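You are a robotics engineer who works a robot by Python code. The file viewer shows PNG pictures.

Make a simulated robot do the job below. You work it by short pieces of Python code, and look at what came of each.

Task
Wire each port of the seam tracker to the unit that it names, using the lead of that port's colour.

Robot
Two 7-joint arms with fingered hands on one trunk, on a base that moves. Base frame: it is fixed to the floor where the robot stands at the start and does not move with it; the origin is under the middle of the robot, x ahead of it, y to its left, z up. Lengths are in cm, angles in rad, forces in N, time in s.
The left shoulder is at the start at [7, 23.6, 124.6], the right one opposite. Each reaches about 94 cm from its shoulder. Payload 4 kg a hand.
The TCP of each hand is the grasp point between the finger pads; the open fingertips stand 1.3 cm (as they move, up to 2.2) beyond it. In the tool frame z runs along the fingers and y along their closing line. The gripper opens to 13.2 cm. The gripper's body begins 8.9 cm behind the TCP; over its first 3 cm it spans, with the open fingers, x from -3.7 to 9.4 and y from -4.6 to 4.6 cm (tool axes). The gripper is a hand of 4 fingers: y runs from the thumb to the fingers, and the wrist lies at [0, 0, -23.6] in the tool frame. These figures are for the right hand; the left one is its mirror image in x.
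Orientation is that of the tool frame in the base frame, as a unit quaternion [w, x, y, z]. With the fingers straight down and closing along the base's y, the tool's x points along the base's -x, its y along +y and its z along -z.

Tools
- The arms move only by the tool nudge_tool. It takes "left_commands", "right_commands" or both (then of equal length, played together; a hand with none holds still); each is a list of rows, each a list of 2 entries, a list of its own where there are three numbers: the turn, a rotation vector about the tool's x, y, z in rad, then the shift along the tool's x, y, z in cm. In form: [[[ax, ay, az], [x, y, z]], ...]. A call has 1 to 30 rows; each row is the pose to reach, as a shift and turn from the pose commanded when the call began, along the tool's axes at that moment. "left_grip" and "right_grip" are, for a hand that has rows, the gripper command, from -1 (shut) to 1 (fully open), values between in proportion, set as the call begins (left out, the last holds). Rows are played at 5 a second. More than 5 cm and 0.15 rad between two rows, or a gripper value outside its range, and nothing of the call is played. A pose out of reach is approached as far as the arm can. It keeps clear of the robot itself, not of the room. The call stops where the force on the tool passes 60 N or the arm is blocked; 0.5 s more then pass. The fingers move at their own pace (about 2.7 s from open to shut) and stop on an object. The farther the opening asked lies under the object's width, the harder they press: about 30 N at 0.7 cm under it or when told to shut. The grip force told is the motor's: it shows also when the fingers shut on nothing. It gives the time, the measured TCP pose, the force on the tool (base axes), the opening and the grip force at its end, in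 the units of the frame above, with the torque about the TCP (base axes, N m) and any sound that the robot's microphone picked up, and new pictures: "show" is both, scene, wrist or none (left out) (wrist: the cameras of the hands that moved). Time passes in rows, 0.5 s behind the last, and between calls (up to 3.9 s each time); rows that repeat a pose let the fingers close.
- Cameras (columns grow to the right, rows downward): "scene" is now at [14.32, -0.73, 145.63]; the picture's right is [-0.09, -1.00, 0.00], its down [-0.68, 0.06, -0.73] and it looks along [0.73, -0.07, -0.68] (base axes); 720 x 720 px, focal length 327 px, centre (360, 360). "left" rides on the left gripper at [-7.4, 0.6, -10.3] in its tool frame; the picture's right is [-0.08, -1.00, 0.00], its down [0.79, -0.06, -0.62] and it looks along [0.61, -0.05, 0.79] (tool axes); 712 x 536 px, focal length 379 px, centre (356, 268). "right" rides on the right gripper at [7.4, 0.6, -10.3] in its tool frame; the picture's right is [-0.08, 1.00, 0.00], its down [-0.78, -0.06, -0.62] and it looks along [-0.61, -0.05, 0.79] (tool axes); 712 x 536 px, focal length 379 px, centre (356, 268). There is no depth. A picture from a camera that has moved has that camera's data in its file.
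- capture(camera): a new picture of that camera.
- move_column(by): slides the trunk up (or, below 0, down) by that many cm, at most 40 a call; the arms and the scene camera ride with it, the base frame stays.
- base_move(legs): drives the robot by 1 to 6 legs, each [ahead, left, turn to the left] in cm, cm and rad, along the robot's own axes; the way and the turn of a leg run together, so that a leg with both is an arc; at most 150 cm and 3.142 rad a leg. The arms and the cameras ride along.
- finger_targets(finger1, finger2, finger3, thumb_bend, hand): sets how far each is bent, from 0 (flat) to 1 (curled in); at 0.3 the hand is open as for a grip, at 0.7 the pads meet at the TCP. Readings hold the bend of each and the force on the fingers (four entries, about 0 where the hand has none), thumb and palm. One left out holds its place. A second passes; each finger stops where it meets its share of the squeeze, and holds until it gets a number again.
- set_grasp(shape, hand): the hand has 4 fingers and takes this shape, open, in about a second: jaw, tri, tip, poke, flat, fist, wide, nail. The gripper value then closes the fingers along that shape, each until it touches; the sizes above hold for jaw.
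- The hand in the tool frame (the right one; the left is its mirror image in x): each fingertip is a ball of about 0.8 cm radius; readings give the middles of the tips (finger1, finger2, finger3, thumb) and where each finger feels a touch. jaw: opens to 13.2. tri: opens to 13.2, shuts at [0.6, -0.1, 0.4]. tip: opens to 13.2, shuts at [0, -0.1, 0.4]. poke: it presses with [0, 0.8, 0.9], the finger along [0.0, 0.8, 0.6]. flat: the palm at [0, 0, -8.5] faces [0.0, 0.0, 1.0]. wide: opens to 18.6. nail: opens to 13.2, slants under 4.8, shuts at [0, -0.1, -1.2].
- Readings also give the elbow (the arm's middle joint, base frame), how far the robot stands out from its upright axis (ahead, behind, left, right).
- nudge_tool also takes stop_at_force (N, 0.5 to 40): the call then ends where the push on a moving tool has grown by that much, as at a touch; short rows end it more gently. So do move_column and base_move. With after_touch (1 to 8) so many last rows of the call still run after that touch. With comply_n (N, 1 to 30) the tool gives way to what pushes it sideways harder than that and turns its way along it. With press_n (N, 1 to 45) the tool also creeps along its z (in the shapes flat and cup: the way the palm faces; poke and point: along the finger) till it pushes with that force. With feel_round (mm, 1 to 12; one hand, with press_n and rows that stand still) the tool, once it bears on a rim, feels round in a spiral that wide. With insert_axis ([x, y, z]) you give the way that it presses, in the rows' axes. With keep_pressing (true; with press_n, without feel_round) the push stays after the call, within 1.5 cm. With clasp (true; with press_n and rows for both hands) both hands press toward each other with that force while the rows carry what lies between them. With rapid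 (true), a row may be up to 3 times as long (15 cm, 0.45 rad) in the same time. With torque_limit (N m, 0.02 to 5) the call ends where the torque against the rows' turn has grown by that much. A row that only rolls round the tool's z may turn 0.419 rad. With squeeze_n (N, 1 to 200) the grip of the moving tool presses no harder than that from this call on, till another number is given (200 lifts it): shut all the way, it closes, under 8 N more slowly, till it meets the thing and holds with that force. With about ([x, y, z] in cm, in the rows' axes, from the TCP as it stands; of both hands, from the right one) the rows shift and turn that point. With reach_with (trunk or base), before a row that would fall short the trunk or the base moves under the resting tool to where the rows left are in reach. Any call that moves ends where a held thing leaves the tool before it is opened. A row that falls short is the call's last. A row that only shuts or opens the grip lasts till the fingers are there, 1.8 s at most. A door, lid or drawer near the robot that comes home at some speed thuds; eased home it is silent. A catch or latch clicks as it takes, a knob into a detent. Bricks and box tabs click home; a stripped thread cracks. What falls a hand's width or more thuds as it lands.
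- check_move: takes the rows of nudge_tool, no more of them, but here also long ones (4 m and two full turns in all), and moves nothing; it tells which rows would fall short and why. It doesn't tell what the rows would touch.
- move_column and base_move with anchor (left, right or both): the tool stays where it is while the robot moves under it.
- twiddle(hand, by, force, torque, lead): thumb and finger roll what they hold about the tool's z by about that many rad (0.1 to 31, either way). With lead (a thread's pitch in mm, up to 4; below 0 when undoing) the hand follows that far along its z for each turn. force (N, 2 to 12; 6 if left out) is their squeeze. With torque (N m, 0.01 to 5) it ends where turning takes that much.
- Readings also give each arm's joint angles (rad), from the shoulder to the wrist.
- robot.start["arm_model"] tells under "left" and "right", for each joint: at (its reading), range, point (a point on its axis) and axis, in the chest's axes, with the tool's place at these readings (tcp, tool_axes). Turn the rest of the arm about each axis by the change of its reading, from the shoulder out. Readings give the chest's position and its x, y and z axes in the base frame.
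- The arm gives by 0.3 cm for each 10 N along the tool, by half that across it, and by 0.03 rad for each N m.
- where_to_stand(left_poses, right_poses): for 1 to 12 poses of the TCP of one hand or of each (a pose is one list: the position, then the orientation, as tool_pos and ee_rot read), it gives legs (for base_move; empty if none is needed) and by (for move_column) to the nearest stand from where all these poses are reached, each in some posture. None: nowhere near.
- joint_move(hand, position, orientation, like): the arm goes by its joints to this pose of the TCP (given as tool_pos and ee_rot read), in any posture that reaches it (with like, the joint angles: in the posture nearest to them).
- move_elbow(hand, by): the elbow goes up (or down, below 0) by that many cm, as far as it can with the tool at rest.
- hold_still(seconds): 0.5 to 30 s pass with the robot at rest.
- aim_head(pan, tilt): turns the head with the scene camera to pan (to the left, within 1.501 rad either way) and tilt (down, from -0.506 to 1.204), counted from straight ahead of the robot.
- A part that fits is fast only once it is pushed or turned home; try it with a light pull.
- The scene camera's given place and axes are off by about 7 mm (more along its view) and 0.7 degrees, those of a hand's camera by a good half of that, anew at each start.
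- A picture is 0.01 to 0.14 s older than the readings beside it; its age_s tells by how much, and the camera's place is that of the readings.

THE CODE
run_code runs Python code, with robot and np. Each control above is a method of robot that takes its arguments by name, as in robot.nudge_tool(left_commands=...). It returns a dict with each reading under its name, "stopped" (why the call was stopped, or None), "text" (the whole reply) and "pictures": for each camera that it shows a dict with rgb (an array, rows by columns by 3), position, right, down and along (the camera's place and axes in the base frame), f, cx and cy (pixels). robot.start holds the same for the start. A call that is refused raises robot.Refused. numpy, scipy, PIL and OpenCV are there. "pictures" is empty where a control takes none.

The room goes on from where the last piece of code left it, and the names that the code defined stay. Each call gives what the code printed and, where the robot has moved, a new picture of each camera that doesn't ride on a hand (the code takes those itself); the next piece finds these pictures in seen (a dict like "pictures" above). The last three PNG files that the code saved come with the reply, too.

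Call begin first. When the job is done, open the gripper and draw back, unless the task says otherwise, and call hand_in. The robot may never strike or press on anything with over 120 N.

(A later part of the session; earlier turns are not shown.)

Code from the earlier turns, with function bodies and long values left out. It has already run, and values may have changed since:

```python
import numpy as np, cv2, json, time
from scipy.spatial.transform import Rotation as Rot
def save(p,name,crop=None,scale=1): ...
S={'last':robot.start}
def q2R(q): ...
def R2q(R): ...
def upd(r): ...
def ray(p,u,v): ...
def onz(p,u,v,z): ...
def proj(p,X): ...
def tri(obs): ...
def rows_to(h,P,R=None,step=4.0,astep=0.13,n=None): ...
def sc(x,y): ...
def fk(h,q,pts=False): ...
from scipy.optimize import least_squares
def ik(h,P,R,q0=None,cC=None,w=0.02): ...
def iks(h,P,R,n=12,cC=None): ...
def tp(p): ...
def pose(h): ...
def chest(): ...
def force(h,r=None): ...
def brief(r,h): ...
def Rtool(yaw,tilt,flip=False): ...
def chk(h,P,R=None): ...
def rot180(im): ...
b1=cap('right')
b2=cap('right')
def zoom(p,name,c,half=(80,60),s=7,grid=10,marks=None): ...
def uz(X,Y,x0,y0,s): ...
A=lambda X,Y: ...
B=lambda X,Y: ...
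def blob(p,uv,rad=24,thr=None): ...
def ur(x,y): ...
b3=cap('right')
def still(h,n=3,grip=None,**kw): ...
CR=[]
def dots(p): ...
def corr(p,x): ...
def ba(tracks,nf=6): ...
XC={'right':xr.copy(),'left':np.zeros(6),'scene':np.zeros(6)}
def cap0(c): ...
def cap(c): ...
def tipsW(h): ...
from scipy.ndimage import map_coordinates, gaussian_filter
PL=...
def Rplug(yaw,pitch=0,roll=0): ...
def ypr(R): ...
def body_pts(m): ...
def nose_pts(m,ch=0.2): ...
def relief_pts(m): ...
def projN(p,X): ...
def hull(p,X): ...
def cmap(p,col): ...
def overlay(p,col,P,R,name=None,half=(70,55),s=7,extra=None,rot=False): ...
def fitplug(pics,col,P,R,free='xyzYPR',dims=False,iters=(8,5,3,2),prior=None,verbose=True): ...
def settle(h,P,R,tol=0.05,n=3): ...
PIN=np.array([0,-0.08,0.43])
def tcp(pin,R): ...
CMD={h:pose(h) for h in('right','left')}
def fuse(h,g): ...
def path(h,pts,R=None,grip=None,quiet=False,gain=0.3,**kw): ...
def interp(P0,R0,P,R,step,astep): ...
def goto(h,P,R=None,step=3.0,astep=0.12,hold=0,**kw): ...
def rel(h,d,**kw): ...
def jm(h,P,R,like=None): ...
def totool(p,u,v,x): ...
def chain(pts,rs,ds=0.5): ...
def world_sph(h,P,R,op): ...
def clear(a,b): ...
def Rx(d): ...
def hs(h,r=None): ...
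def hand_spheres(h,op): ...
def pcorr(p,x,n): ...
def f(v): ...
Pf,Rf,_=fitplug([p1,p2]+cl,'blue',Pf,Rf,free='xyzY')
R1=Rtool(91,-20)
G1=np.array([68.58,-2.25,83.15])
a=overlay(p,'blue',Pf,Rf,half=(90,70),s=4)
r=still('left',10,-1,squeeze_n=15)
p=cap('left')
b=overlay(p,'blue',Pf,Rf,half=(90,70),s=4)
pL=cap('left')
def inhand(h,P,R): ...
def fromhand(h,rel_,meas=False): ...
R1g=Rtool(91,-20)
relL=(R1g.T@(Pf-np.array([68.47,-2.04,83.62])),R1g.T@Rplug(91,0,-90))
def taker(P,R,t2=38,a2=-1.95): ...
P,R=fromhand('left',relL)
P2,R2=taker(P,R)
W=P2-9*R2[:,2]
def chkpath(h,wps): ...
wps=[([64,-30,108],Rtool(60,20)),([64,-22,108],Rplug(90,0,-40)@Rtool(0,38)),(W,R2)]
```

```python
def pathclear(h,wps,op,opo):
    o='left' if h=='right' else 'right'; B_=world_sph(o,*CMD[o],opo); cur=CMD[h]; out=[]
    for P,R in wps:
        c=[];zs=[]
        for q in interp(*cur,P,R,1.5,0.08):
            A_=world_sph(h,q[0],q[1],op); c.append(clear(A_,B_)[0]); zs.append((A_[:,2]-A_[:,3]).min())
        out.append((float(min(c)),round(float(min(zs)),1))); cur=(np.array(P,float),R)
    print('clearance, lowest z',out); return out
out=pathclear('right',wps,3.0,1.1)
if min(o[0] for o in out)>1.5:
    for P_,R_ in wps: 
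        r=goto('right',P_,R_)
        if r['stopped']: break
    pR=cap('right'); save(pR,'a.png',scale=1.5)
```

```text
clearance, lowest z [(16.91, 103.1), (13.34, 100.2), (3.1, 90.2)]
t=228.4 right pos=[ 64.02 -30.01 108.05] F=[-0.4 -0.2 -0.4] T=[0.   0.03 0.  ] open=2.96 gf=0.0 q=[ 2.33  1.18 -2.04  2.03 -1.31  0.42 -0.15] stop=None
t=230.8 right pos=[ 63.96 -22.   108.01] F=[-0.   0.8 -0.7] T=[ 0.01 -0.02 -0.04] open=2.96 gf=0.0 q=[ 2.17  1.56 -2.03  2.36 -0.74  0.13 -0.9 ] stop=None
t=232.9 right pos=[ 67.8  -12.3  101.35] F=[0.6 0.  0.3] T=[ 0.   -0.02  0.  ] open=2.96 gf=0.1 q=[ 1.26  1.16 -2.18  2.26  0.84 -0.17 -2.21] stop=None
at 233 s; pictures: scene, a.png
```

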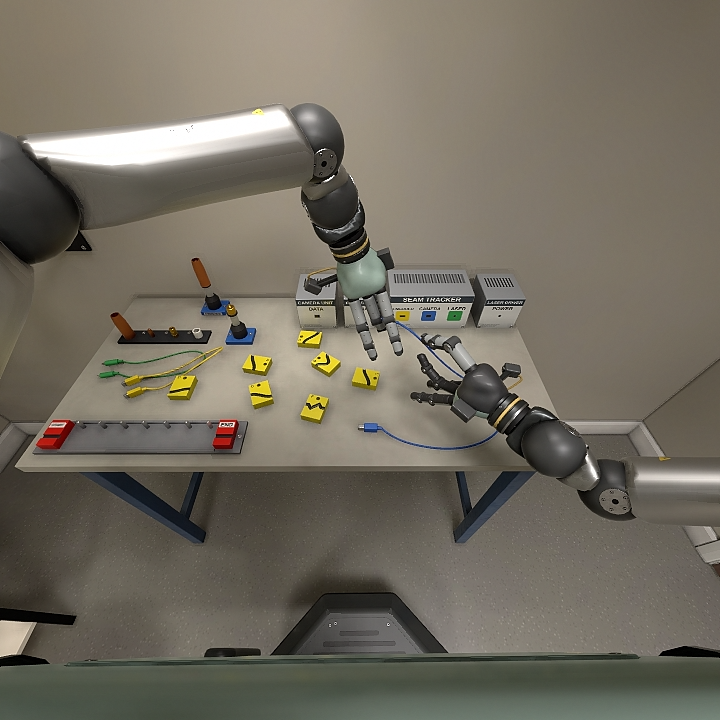

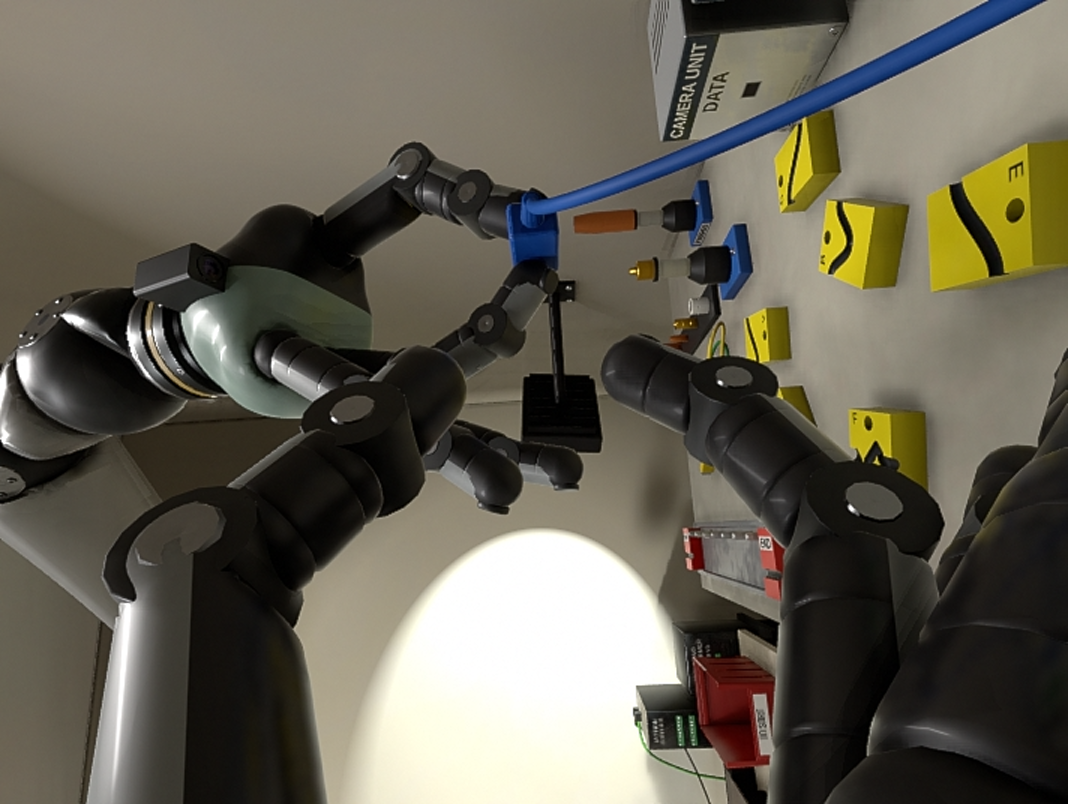

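```python
def see(col,P,R,cams=('left','right'),name='a.png',**kw):
    ps=[cap(c) for c in cams]
    P,R,_=fitplug(ps,col,P,R,**kw)
    save(np.hstack([overlay(p,col,P,R,half=(70,60),s=5) for p in ps]),name)
    return P,R,ps
P,R=fromhand('left',relL)
P,R,_=see('blue',P,R)
P2,R2=taker(P,R); 
pathclear('right',[(P2-4*R2[:,2],R2),(P2,R2)],3.0,1.1)
goto('right',P2-4*R2[:,2],R2,step=1,stop_at_force=4)
P,R,_=see('blue',P,R,name='b.png')
```

```text
blue P [ 75.18   -4.29  101.524] ypr [ 88.908   4.669 -87.524] n 102 med res 0.41 
clearance, lowest z [(2.09, 89.9), (0.61, 90.0)]
t=235.9 right pos=[ 71.64  -8.85 101.18] F=[ 0.1 -0.6  1. ] T=[-0.03 -0.01  0.02] open=2.96 gf=0.1 q=[ 1.23  1.01 -2.1   2.16  0.86 -0.29 -2.1 ] stop=None
blue P [ 75.141  -4.201 101.657] ypr [ 89.258   5.31  -88.47 ] n 103 med res 0.29
at 236 s; pictures: scene, a.png, b.png
```

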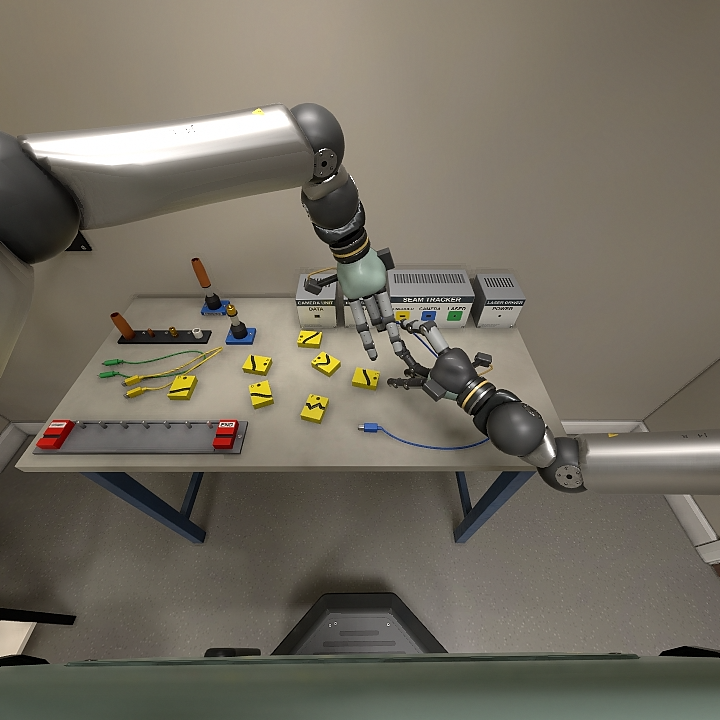

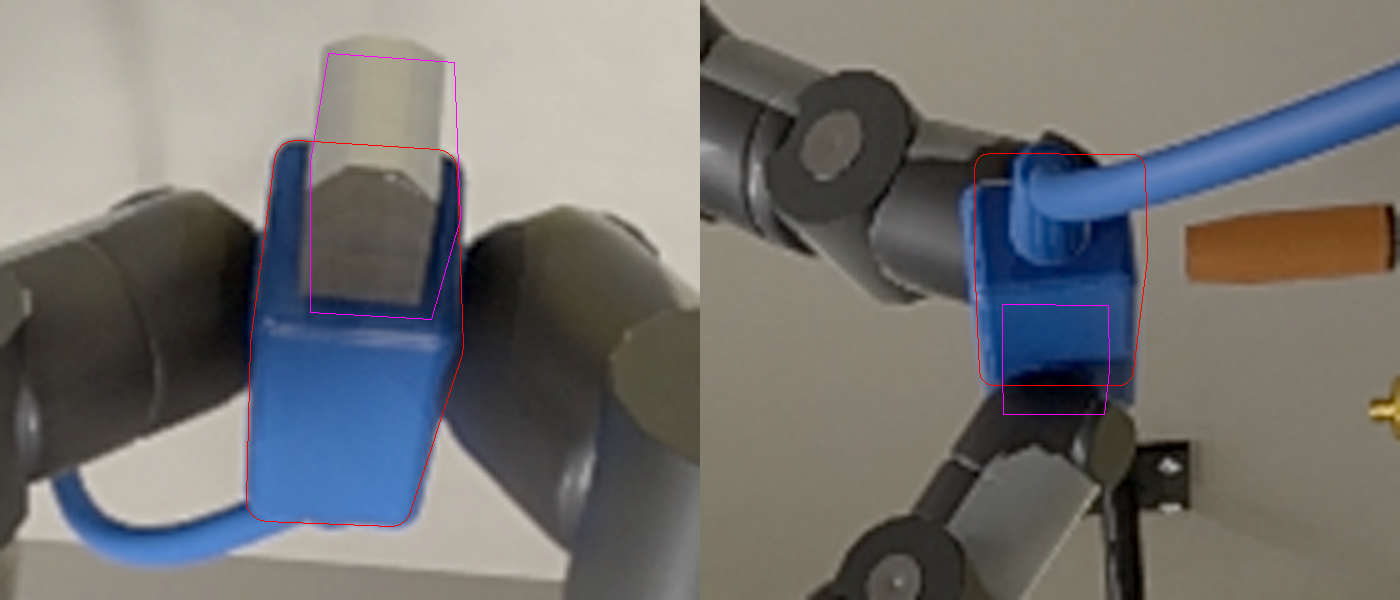

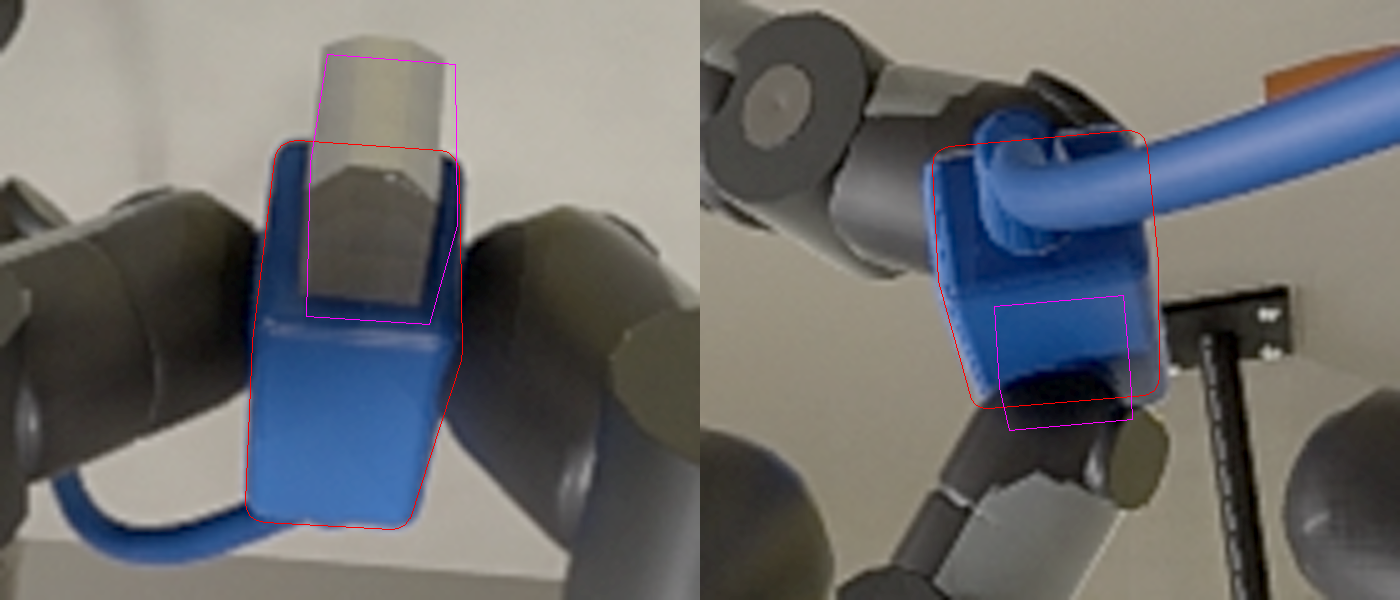

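```python
CAMT={}
for h,p in (('right',cap('right')),('left',cap('left'))):
    P_,R_=p['pose']; CAMT[h]=(R_.T@(p['position']-P_),R_.T@np.c_[p['right'],p['down'],p['along']]); print(h,CAMT[h])
def camat(p,h,P_,R_):
    q=dict(p); q['position']=P_+R_@CAMT[h][0]; q['right'],q['down'],q['along']=(R_@CAMT[h][1]).T; q['pose']=(P_,R_); return q
def capf(h): return camat(cap(h),h,*CMD[h])
def nose_pts(m,ch=0.2):
    if m.get('round'):
        a=np.arange(0,6.283,0.26); ch=0.15
        return np.array([[x,(m['nw']/2-d)*np.cos(t),(m['nw']/2-d)*np.sin(t)] for x,d in((0,0),(m['nl']-ch,0),(m['nl'],ch)) for t in a])
    dz=min(0.27,m['nh']*0.34); dy=0.2
    return np.array([[x,sy*(m['nw']/2-d*dy),sz*(m['nh']/2-d*dz)] for x,d in((0,0),(m['nl']-0.2,0),(m['nl'],1)) for sy in(-1,1) for sz in(-1,1)])
def samp(img,pts): 
    return cv2.remap(img,pts[:,0].astype(np.float32)[None],pts[:,1].astype(np.float32)[None],cv2.INTER_LINEAR)[0]
def fitplug(pics,col,P,R,free='xyzYPR',dims='',iters=(8,5,3,2),rprior=8,nose=True,verbose=True,sig=0.08,pprior=1.0,pinch=None):
    m=dict(PL[col]); P=np.array(P,float); P0=P.copy(); e0=ypr(R)
    maps=[gaussian_filter(cmap(p,col),0.5).astype(np.float32) for p in pics]; ims=[p['rgb'].astype(np.float32) for p in pics]
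    fi=['xyzYPR'.index(c) for c in free]; dk=[dict(L='L',W='W',H='H',l='nl',w='nw',h='nh')[c] for c in dims]; npc=len(pics)
    v=np.zeros(len(fi)+len(dk)+3*npc); m0=dict(m)
    def unpack(v):
        x=np.zeros(6);x[fi]=v[:len(fi)]; mm=dict(m0)
        for j,k in enumerate(dk): mm[k]+=v[len(fi)+j]
        return P0+x[:3],Rplug(*(e0+np.degrees(x[3:]))),mm,v[len(fi)+len(dk):].reshape(-1,3),x
    for rad in iters:
        P,R,m,T,_=unpack(v); G=[]
        for j,(p,M,I) in enumerate(zip(pics,maps,ims)):
            Pj=P+T[j]; front=(p['position']-Pj)@R[:,0]>0
            hn,hr,hb=[cv2.convexHull(projN(p,Pj+X@R.T).astype(np.float32)) for X in(nose_pts(m),relief_pts(m),body_pts(m))]
            for part,X in ((0,body_pts(m)),(1,nose_pts(m))):
                if part==1 and (not nose or rad>5): continue
                uv,idx=hull(p,Pj+X@R.T); n=len(uv); D=[]
                for i in range(n):
                    a,b=uv[i],uv[(i+1)%n]; L=np.linalg.norm(b-a)
                    if L<1.5 : continue
                    nn=np.array([b[1]-a[1],a[0]-b[0]])/L
                    for t in (np.arange(int(L/1.5))+.5)/int(L/1.5):
                        q=a+t*(b-a); ins=lambda e:cv2.pointPolygonTest(e,(float(q[0]),float(q[1])),True)
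                        if part==0 and (ins(hr)>-2 or (front and ins(hn)>-2)): continue
                        if part==1 and not front and ins(hb)>-2: continue
                        ss=np.arange(-rad-2,rad+2.01,0.25); pts=q+ss[:,None]*nn
                        if pts.min()<0 or pts[:,0].max()>M.shape[1]-1 or pts[:,1].max()>M.shape[0]-1: continue
                        vv=samp(M,pts); cc=samp(I,pts)
                        if part==0:
                            k=np.argmin(np.gradient(vv)[8:-8])+8
                            if vv[k-7]-vv[k+7]<0.1 or cc[k+7].max()<p.get('dark',48): continue
                        elif ins(hb)>2:
                            k=np.argmax(np.gradient(vv)[8:-8])+8
                            if vv[k+7]-vv[k-7]<0.1: continue
                        else:
                            if ins(hb)>-2: continue
                            g=np.linalg.norm(cc[6:]-cc[:-6],axis=1)[5:-5]*np.exp(-(ss[8:-8]/(1.2*rad))**2); k=np.argmax(g)+8
                            if g.max()<14 or vv[k-7]>0.12 and col!='yellow': continue
                        c2=cc[k-7:k+8]; d=c2[0]-c2[-1]; al=np.clip((c2-c2[-1])@d/(d@d+1e-9),0,1); off=ss[k-7]-0.125+al.sum()*0.25
                        D.append((idx[i],idx[(i+1)%n],t,nn,q+off*nn))
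                if D: G.append((j,part)+tuple(np.array([d[k] for d in D]) for k in range(5)))
        nd=sum(len(g[2]) for g in G)
        if nd<10: print('too few edges',nd); return P,R,m
        def f(v):
            Pn,Rn,mm,T,x=unpack(v); XX=(body_pts(mm)@Rn.T,nose_pts(mm)@Rn.T); r=[]; sc=0.6 if rad<4 else 1.5
            for j,part,i0,i1,t,nn,e in G:
                Bw=Pn+T[j]+XX[part]; a=projN(pics[j],Bw[i0]);b=projN(pics[j],Bw[i1]); r.append(((a+t[:,None]*(b-a)-e)*nn).sum(1))
            r=np.concatenate(r); f.raw=r; r=np.sign(r)*sc*np.sqrt(np.log1p((r/sc)**2))
            ex=[]
            if pinch is not None: q=Rn.T@(pinch[0]-Pn); ex=[q[pinch[1]]/0.06]
            return np.r_[r*0.8,x[:3]/pprior,np.degrees(x[3:])/rprior,T.ravel()/sig,v[len(fi):len(fi)+len(dk)]/0.3,ex]
        s=least_squares(f,v); v=s.x
    P,R,m,T,_=unpack(v); f(v); S['T']=T
    if verbose:
        sd=np.sqrt(np.diag(np.linalg.inv(s.jac.T@s.jac)))[:len(fi)]*np.array([1 if i<3 else 57.3 for i in fi])
        print(col,'P',P,'ypr',ypr(R).round(1),'sd',sd.round(2),'n',nd,'med',np.median(np.abs(f.raw)).round(2),'T',T.round(2).tolist(),{k:round(float(m[k]),2) for k in dk})
    return P,R,m
def see(col,P,R,cams=('left','right'),name='a.png',half=(70,60),s=5,**kw):
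    ps=[capf(c) for c in cams]
    P,R,_=fitplug(ps,col,P,R,**kw)
    save(np.hstack([overlay(p,col,P+t,R,half=half,s=s) for p,t in zip(ps,S['T'])]),name)
    return P,R,ps
cb=[corr(p,XC['right']) for p in (b1,b2,b3,CR[2],CR[5],CR[8])]
_,_,m=fitplug(cb,'blue',[67.3,-1.45,82.95],Rplug(90,0,90),dims='LWHlwh')
_,_,m2=fitplug(cb,'blue',[63.3,-1.5,82.95],Rplug(90,0,90),dims='LWHlwh')
for k in ['L','W','H','nl','nw','nh']: PL['blue'][k]=float(m[k]+m2[k])/2
P,R=fromhand('left',relL)
P,R,_=see('blue',P,R)
```

```text
right (array([ 7.105,  0.448, -9.675]), array([[-0.08 , -0.786, -0.613],
       [ 0.997, -0.063, -0.049],
       [-0.001, -0.615,  0.788]]))
left (array([ -7.317,   0.671, -10.582]), array([[-0.082,  0.781,  0.619],
       [-0.997, -0.066, -0.05 ],
       [ 0.002, -0.621,  0.784]]))
blue P [67.304 -1.483 82.867] ypr [90.4 -0.4 89.1] sd [0.03 0.04 0.07 0.15 0.37 0.37] n 792 med 0.15 T [[0.02, -0.02, -0.01], [-0.07, -0.01, 0.01], [-0.06, -0.01, 0.02], [-0.01, 0.09, 0.03], [0.14, -0.06, -0.04], [-0.02, 0.02, -0.01]] {'L': 2.75, 'W': 1.68, 'H': 1.35, 'nl': 1.35, 'nw': 1.23, 'nh': 0.77}
blue P [63.345 -1.523 82.878] ypr [90.8 -0.2 88.7] sd [0.04 0.04 0.07 0.16 0.32 0.38] n 826 med 0.15 T [[-0.0, -0.03, 0.03], [-0.04, -0.01, -0.03], [-0.06, 0.02, 0.06], [-0.02, 0.07, 0.02], [0.15, -0.07, -0.08], [-0.02, 0.02, -0.0]] {'L': 2.75, 'W': 1.74, 'H': 1.31, 'nl': 1.34, 'nw': 1.24, 'nh': 0.75}
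blue P [ 75.033  -4.166 101.517] ypr [ 91.5   1.5 -92.2] sd [0.06 0.09 0.07 0.25 0.66 0.64] n 218 med 0.48 T [[-0.01, -0.04, -0.08], [0.01, 0.05, 0.08]] {}
at 236 s; pictures: a.png
```

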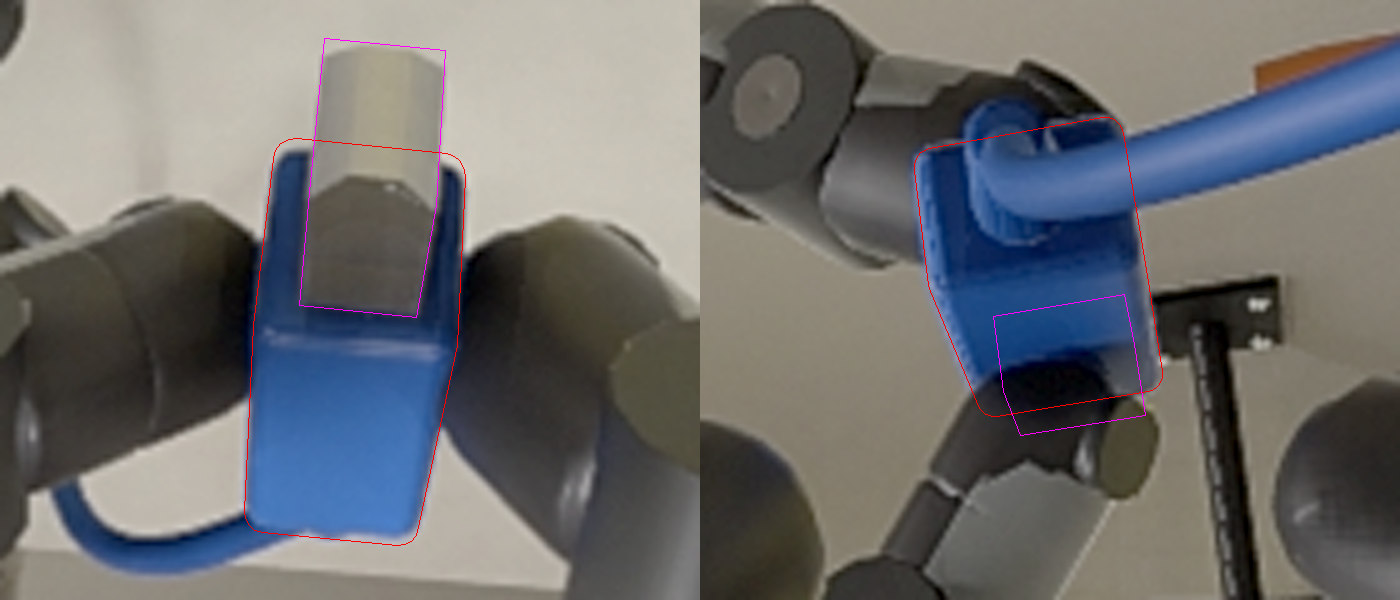

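```python
P2,R2=taker(P,R,a2=-1.9)
pathclear('right',[(P2-3*R2[:,2],R2),(P2,R2)],3.0,1.1)
goto('right',P2-3*R2[:,2],R2,step=1)
r=goto('right',P2,R2,step=0.4,stop_at_force=3)
P,R,ps=see('blue',P,R,half=(90,70),s=4)
print('pinch in plug frame',R.T@(CMD['right'][0]+CMD['right'][1]@PIN-P)); hs('left'); hs('right')
```

```text
clearance, lowest z [(1.45, 90.0), (0.63, 90.1)]
t=237.0 right pos=[ 72.42  -8.23 101.07] F=[-0.8  1.2  0. ] T=[ 0.03  0.02 -0.03] open=2.96 gf=0.1 q=[ 1.24  0.98 -2.1   2.1   0.85 -0.22 -2.15] stop=None
t=239.0 right pos=[ 74.84  -6.25 101.38] F=[-0.2 -1.   0.9] T=[-0.01 -0.02  0.01] open=2.96 gf=0.0 q=[ 1.24  0.92 -2.06  2.04  0.82 -0.26 -2.11] stop=None
blue P [ 75.021  -4.115 101.483] ypr [ 91.2   3.2 -90.9] sd [0.06 0.09 0.07 0.27 0.54 0.56] n 212 med 0.34 T [[-0.01, -0.04, -0.02], [0.01, 0.04, 0.02]] {}
pinch in plug frame [-1.924 -0.094 -0.047]
left tip open 1.09 gf 8.4 bend [0.26, 0.67, 0.16, 0.66] ff [0.1, 7.4, 0.1, 0.0, 7.4, 0.1] tips [[-2.25, 7.81, 0.41], [0.08, 1.14, 0.51], [2.26, 8.64, -0.01], [-0.04, -1.41, 0.25]]
right tip open 2.96 gf 0.0 bend [0.01, 0.61, 0.01, 0.61] ff [0.0, 0.0, 0.0, 0.0, 0.1, 0.0] tips [[2.34, 10.26, -1.27], [0.02, 2.32, 0.47], [-2.36, 10.33, -1.21], [0.03, -2.47, 0.33]]
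at 239 s; pictures: scene, a.png
```

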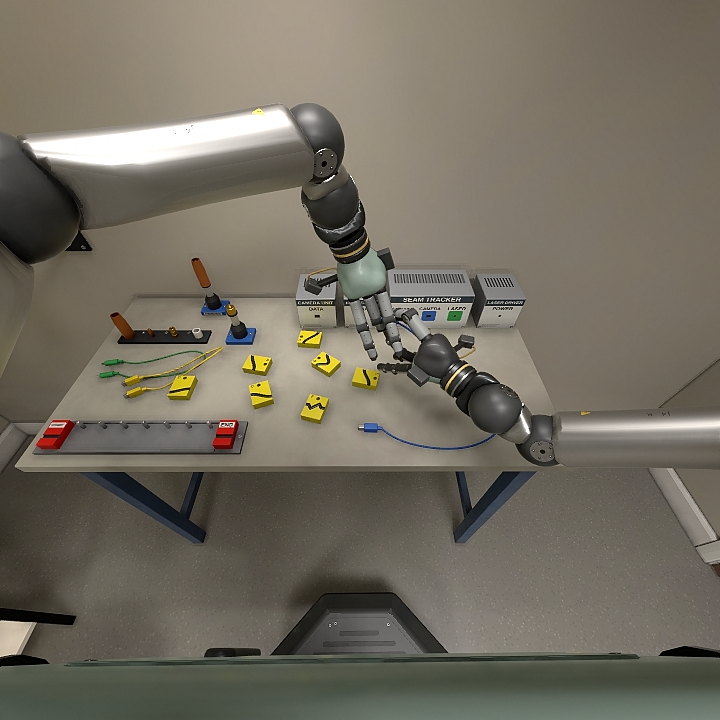

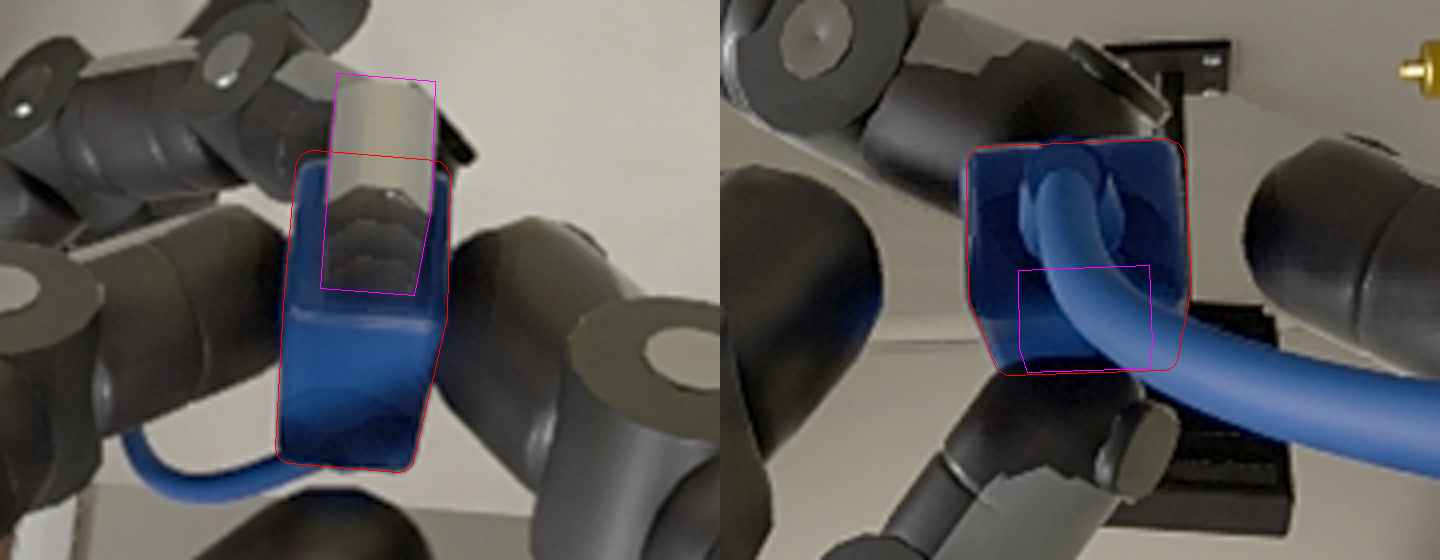

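```python
rel('right',R@[0,0.09,0.03],quiet=True)
r=still('right',10,-1,squeeze_n=30); hs('right'); brief(r,'right'); brief(r,'left')
P,R,ps=see('blue',P,R,half=(90,70),s=4)
if r['right_opening']>1.2 and r['right_finger forces'][1]>3:
    r=still('left',6,-0.58); hs('left'); hs('right')
    goto('left',CMD['left'][0]-3*CMD['left'][1][:,2],step=0.6,stop_at_force=4)
    P,R,ps=see('blue',P,R,half=(90,70),s=4,name='b.png'); hs('right')
```

```text
right tip open 1.37 gf 29.6 bend [0.27, 0.67, 0.26, 0.66] ff [0.0, 27.3, 0.1, 0.1, 27.4, 0.0] tips [[2.33, 7.84, 0.4], [-0.02, 1.39, 0.48], [-2.31, 7.9, 0.36], [-0.01, -1.44, 0.27]]
t=242.5 right pos=[ 74.79  -6.29 101.33] F=[1.1 0.5 0.6] T=[0.   0.03 0.  ] open=1.37 gf=29.6 q=[ 1.24  0.91 -2.06  2.04  0.82 -0.26 -2.11] stop=None
t=242.5 left pos=[ 75.1   -4.99 102.1 ] F=[-1.  -1.  -1.2] T=[0.03 0.01 0.  ] open=1.03 gf=9.2 q=[ 1.84  0.22 -1.76  1.33 -1.16  0.42 -0.34] stop=None
blue P [ 75.014  -4.189 101.46 ] ypr [ 91.3   5.5 -93.3] sd [0.06 0.1  0.07 0.37 0.97 0.77] n 145 med 0.4 T [[0.0, -0.02, -0.02], [-0.0, 0.02, 0.02]] {}
left tip open 2.74 gf 0.0 bend [0.0, 0.62, 0.02, 0.61] ff [0.0, 0.0, 0.0, 0.1, 0.0, 0.1] tips [[-2.26, 10.31, -1.18], [-0.06, 2.17, 0.46], [2.32, 10.0, -0.94], [0.02, -2.26, 0.26]]
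right tip open 1.37 gf 29.6 bend [0.27, 0.67, 0.26, 0.66] ff [0.0, 27.7, 0.0, 0.1, 27.5, 0.0] tips [[2.33, 7.84, 0.4], [-0.02, 1.39, 0.48], [-2.31, 7.9, 0.36], [0.02, -1.38, 0.21]]
t=246.5 left pos=[ 74.99  -3.86 104.88] F=[ 0.  -0.2 -0.3] T=[-0.    0.01 -0.02] open=2.74 gf=0.1 q=[ 1.88  0.24 -1.74  1.34 -1.2   0.46 -0.35] stop=None
blue P [ 74.936  -4.302 101.439] ypr [ 91.8   5.1 -94.2] sd [0.06 0.09 0.07 0.38 0.9  0.87] n 179 med 0.26 T [[0.04, 0.03, -0.04], [-0.04, -0.03, 0.04]] {}
right tip open 1.38 gf 30.1 bend [0.27, 0.67, 0.27, 0.66] ff [0.0, 28.0, 0.1, 0.0, 27.8, 0.0] tips [[2.33, 7.84, 0.4], [-0.02, 1.39, 0.48], [-2.31, 7.79, 0.38], [0.06, -1.42, 0.37]]
at 247 s; pictures: scene, a.png, b.png
```

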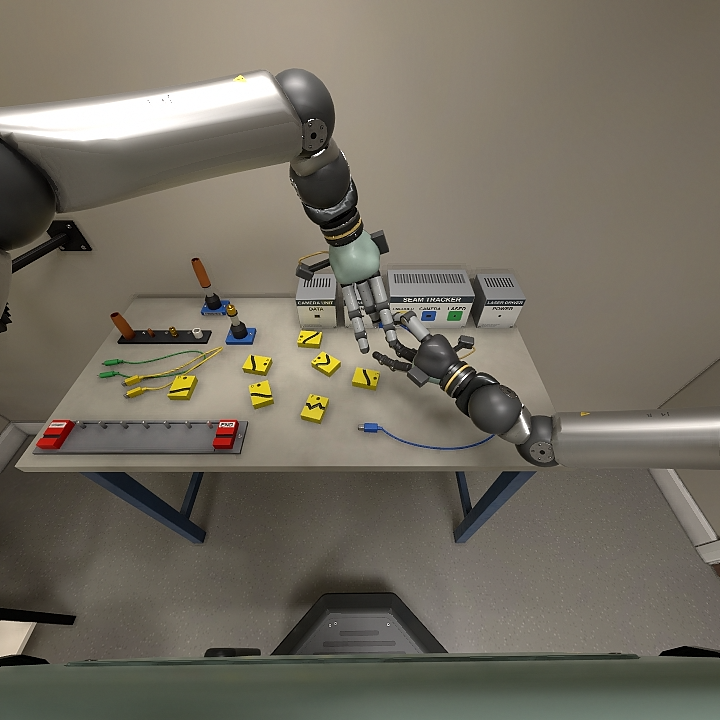

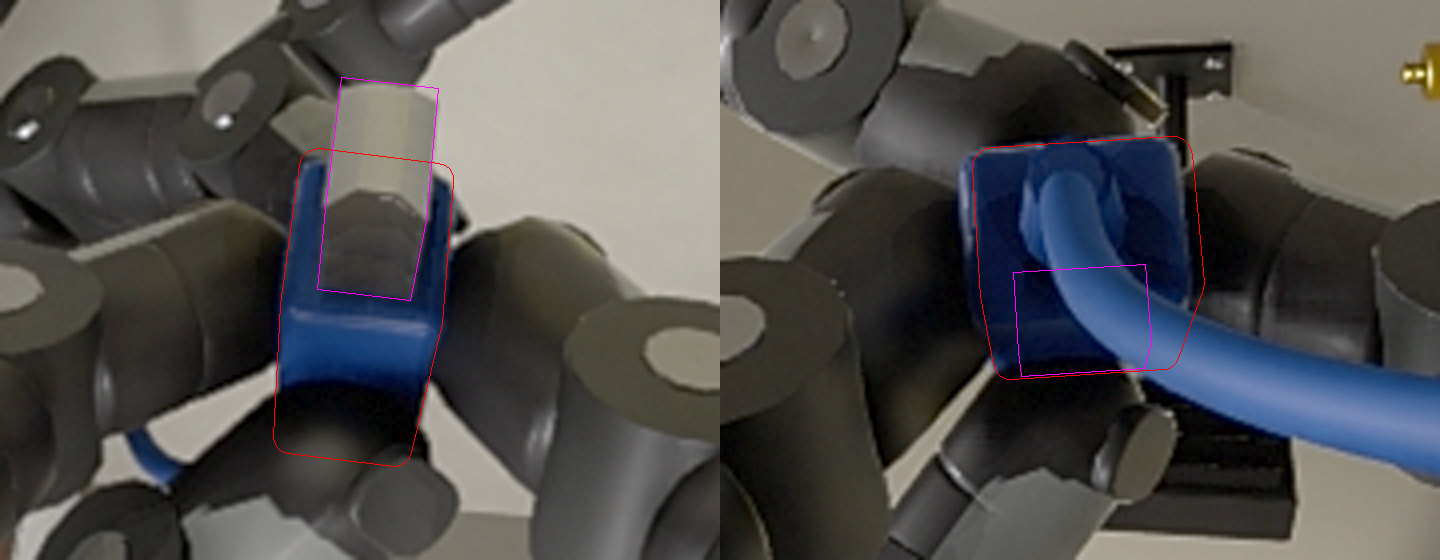

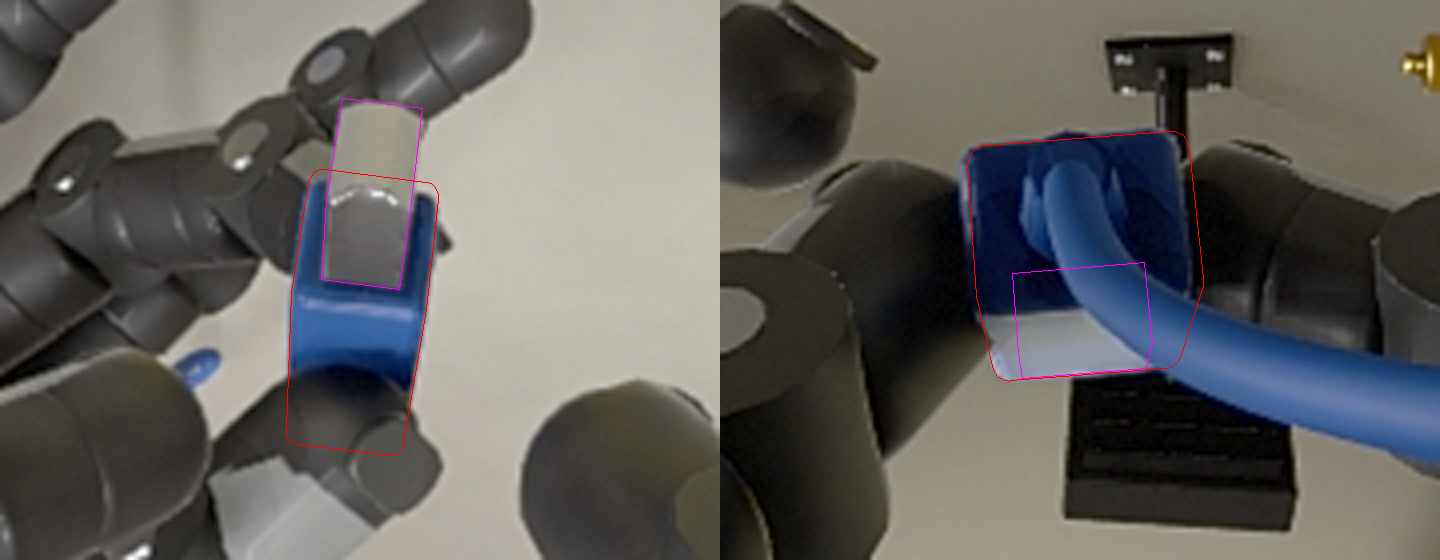

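```python
relR=inhand('right',P,R); print(relR[0],ypr(Rtool(0,38)@relR[1]))
goto('left',[73,6,111],R1,step=2)
wps=[([74,-14,102],Rplug(90,0,-45)@Rtool(0,38)),([75,-18,100],Rtool(70,38)),([80,-18.8,95],Rtool(0,38))]
pathclear('right',wps,1.4,2.7); chkpath('right',wps)
```

```text
[-1.437 -0.081  1.432] [-3.577  0.051 -1.877]
t=248.3 left pos=[ 72.88   5.96 111.01] F=[ 0.2 -0.2 -0.2] T=[0.02 0.   0.01] open=2.74 gf=0.1 q=[ 2.06  0.48 -1.81  1.53 -1.23  0.59 -0.38] stop=None
clearance, lowest z [(13.0, 90.2), (17.52, 93.8), (16.49, 92.4)]
11 every row is in reach
at 248 s; pictures: scene
```

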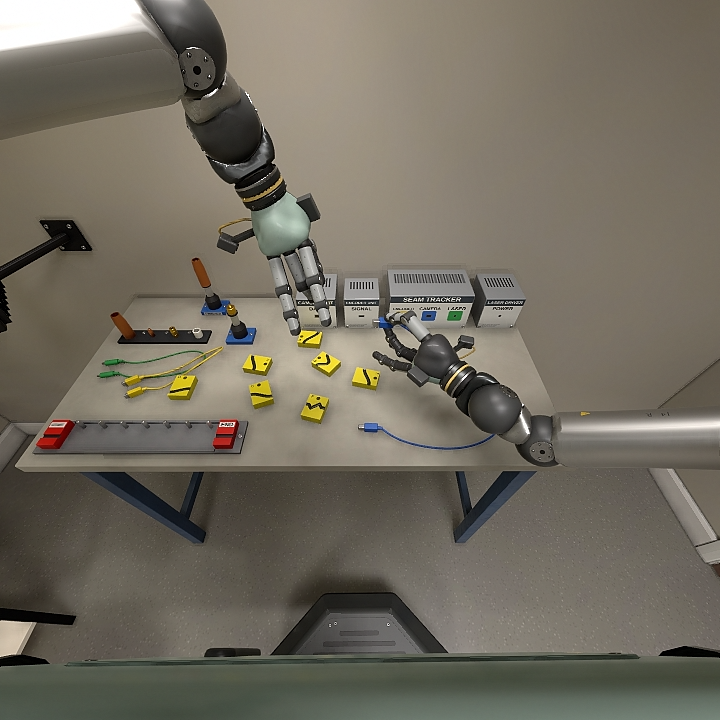

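```python
for P_,R_ in wps:
    r=goto('right',P_,R_,step=2,astep=0.09)
    if r['stopped']: break
hs('right')
def lookpose(h,X,R,dist,uv=(356,170)):
    d=np.array([(uv[0]-356)/379,(uv[1]-268)/379,1]); d/=np.linalg.norm(d)
    return np.array(X)-R@(CAMT[h][0]+dist*CAMT[h][1]@d)
P,R=fromhand('right',relR)
for Rl in (Rtool(75,-20),Rtool(60,-10),Rtool(80,-40)):
    T=lookpose('left',P,Rl,20); print(T); pathclear('left',[(T,Rl)],2.7,1.4); chkpath('left',[(T,Rl)])
```

```text
t=250.7 right pos=[ 74.09 -14.09 102.15] F=[ 0.2 -0.1  0.3] T=[-0.02 -0.    0.02] open=1.38 gf=30.6 q=[ 1.74  1.16 -1.93  2.13 -0.38 -0.12 -1.  ] stop=None
t=253.2 right pos=[ 74.9  -18.05 100.01] F=[-0.2  1.   0.9] T=[0.   0.   0.01] open=1.38 gf=30.6 q=[ 1.87  0.98 -1.94  1.77 -0.78  0.38 -0.28] stop=None
t=256.6 right pos=[ 79.85 -18.79  95.16] F=[ 0.3 -0.8 -0.7] T=[ 0.   -0.02  0.01] open=1.37 gf=30.4 q=[ 1.76  0.72 -1.89  1.9  -1.05 -0.54  1.1 ] stop=None
right tip open 1.37 gf 30.4 bend [0.26, 0.67, 0.27, 0.66] ff [0.0, 28.0, 0.0, 0.1, 28.0, 0.0] tips [[2.33, 7.84, 0.4], [0.03, 1.32, 0.44], [-2.31, 7.79, 0.38], [0.06, -1.42, 0.37]]
[ 82.874 -15.66  101.788]
clearance, lowest z [(-2.06, 99.7)]
4 left hand would fall short: row 4 (row 4: joint 2, 3 at its end (1 is at the shoulder); short by 0.6 cm and 0.0 rad; no clear posture reaches the last pose from here; it does with the base 7.1 cm ahead and -7.1 to the left; it does with the tool turned by [-0.105, -0.227, 0.087] rad about the base axes; with reach_with the robot looks for a place from which the rows are in reach)
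[ 83.043 -17.098 102.262]
clearance, lowest z [(-1.68, 100.6)]
4 left hand would fall short: row 4 (row 4: the arm would meet the robot's body; short by 6.9 cm and 0.14 rad; no clear posture reaches the last pose from here; it does with the base 7.1 cm ahead and -7.1 to the left; it does with the tool turned by [-0.332, -0.401, 0.087] rad about the base axes; with reach_with the robot looks for a place from which the rows are in reach)
[ 82.97  -13.439 100.225]
clearance, lowest z [(-1.17, 97.5)]
4 every row is in reach
at 257 s; pictures: scene
```

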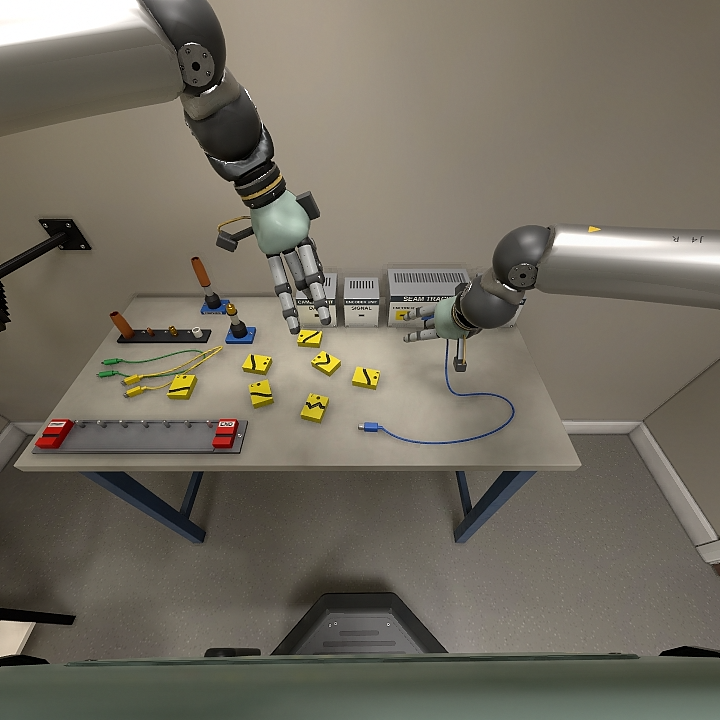

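```python
_hs=hand_spheres
def hand_spheres(h,op):
    if op!='fist': return _hs(h,op)
    s=[np.r_[x,y,z,2.0] for x in(-2,0,2) for y in(-2.6,0,2.6) for z in(-1.6,-4,-6.5,-9,-11.5)]
    s+=chain([[0,0,-13],[0,0,-26]],[4.6,5.2],2)+chain([[4,0.6,-12],[8,0.6,-10.8]],[1.3,2.3],1)+[np.r_[-5,0,-12,2.0]]
    s=np.array(s)
    if h=='left': s[:,0]*=-1
    return s
r=upd(robot.set_grasp(shape='fist',hand='left')); hs('left')
for Rl,d in ((Rtool(75,-40),23),(Rtool(70,-50),23),(Rtool(80,-55),24),(Rtool(70,-30),24)):
    T=lookpose('left',P,Rl,d,(356,130)); print(T); pathclear('left',[(T,Rl)],'fist',1.4); chkpath('left',[(T,Rl)])
```

```text
left fist open 0.0 gf 0.0 bend [1.0, 0.72, 1.0, 0.37] ff [0.0, 0.1, 0.0, 0.0, 0.0, 0.0] tips [[-2.28, -3.87, -9.91], [-0.04, 0.02, 0.82], [2.3, -4.05, -10.21], [0.04, -0.84, 0.15]]
[ 83.936 -11.994 103.48 ]
clearance, lowest z [(2.2, 101.4)]
3 every row is in reach
[ 85.006 -10.878 102.105]
clearance, lowest z [(1.95, 99.6)]
3 left hand would fall short: row 3 (row 3: the arm is stretched; short by 0.6 cm and 0.017 rad; no clear posture reaches the last pose from here; it does with the base 10.0 cm ahead and 0.0 to the left; it does with the tool turned by [-0.087, -0.14, 0.192] rad about the base axes; with reach_with the robot looks for a place from which the rows are in reach)
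[ 83.819  -8.931 101.619]
clearance, lowest z [(1.48, 98.9)]
3 every row is in reach
[ 84.208 -13.    105.255]
clearance, lowest z [(3.63, 103.6)]
3 every row is in reach
at 258 s; pictures: scene
```

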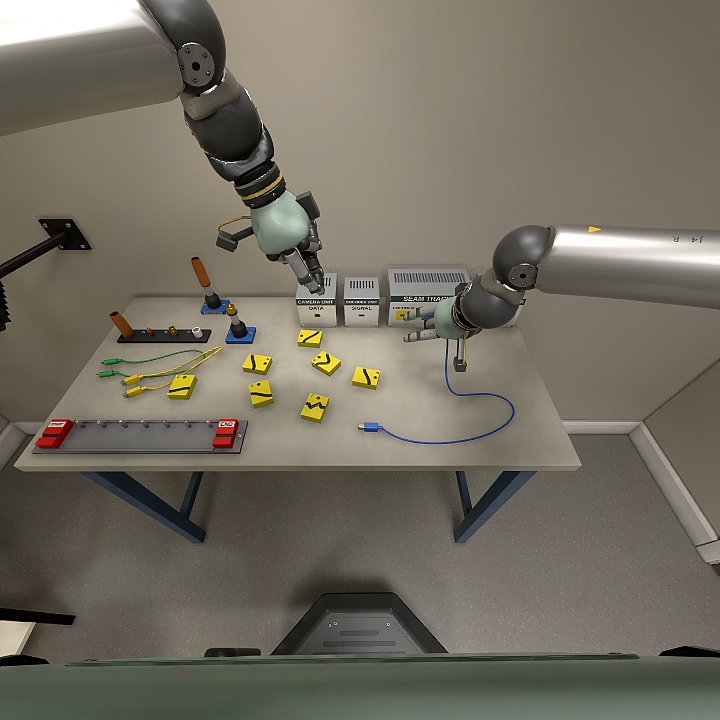

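```python
Rl=Rtool(75,-40); T=lookpose('left',P,Rl,24,(356,130))
goto('left',T,Rl,step=2,hold=1)
P,R=fromhand('right',relR)
P,R,ps=see('blue',P,R,half=(70,55),s=5,pinch=(CMD['right'][0]+CMD['right'][1]@np.array([0,-0.03,0.4]),1))
save(np.hstack([rot180(ps[0]['rgb']),rot180(ps[1]['rgb'])]),'b.png')
relR=inhand('right',P,R); print(relR[0],ypr(Rtool(0,38)@relR[1]))
```

```text
t=261.8 left pos=[ 84.22 -11.12 104.07] F=[-0.7 -0.2 -1.2] T=[ 0.03 -0.01 -0.02] open=0.0 gf=0.0 q=[ 1.75 -0.17 -2.18  0.43 -0.75  1.25 -0.64] stop=None
blue P [ 81.869 -18.853  94.81 ] ypr [-0.9  0.2  0.4] sd [0.08 0.05 0.06 0.88 0.61 1.13] n 113 med 0.22 T [[-0.02, 0.02, -0.05], [0.02, -0.02, 0.05]] {}
[-1.362 -0.058  1.364] [-0.935  0.242  0.375]
at 262 s; pictures: scene, a.png, b.png
```

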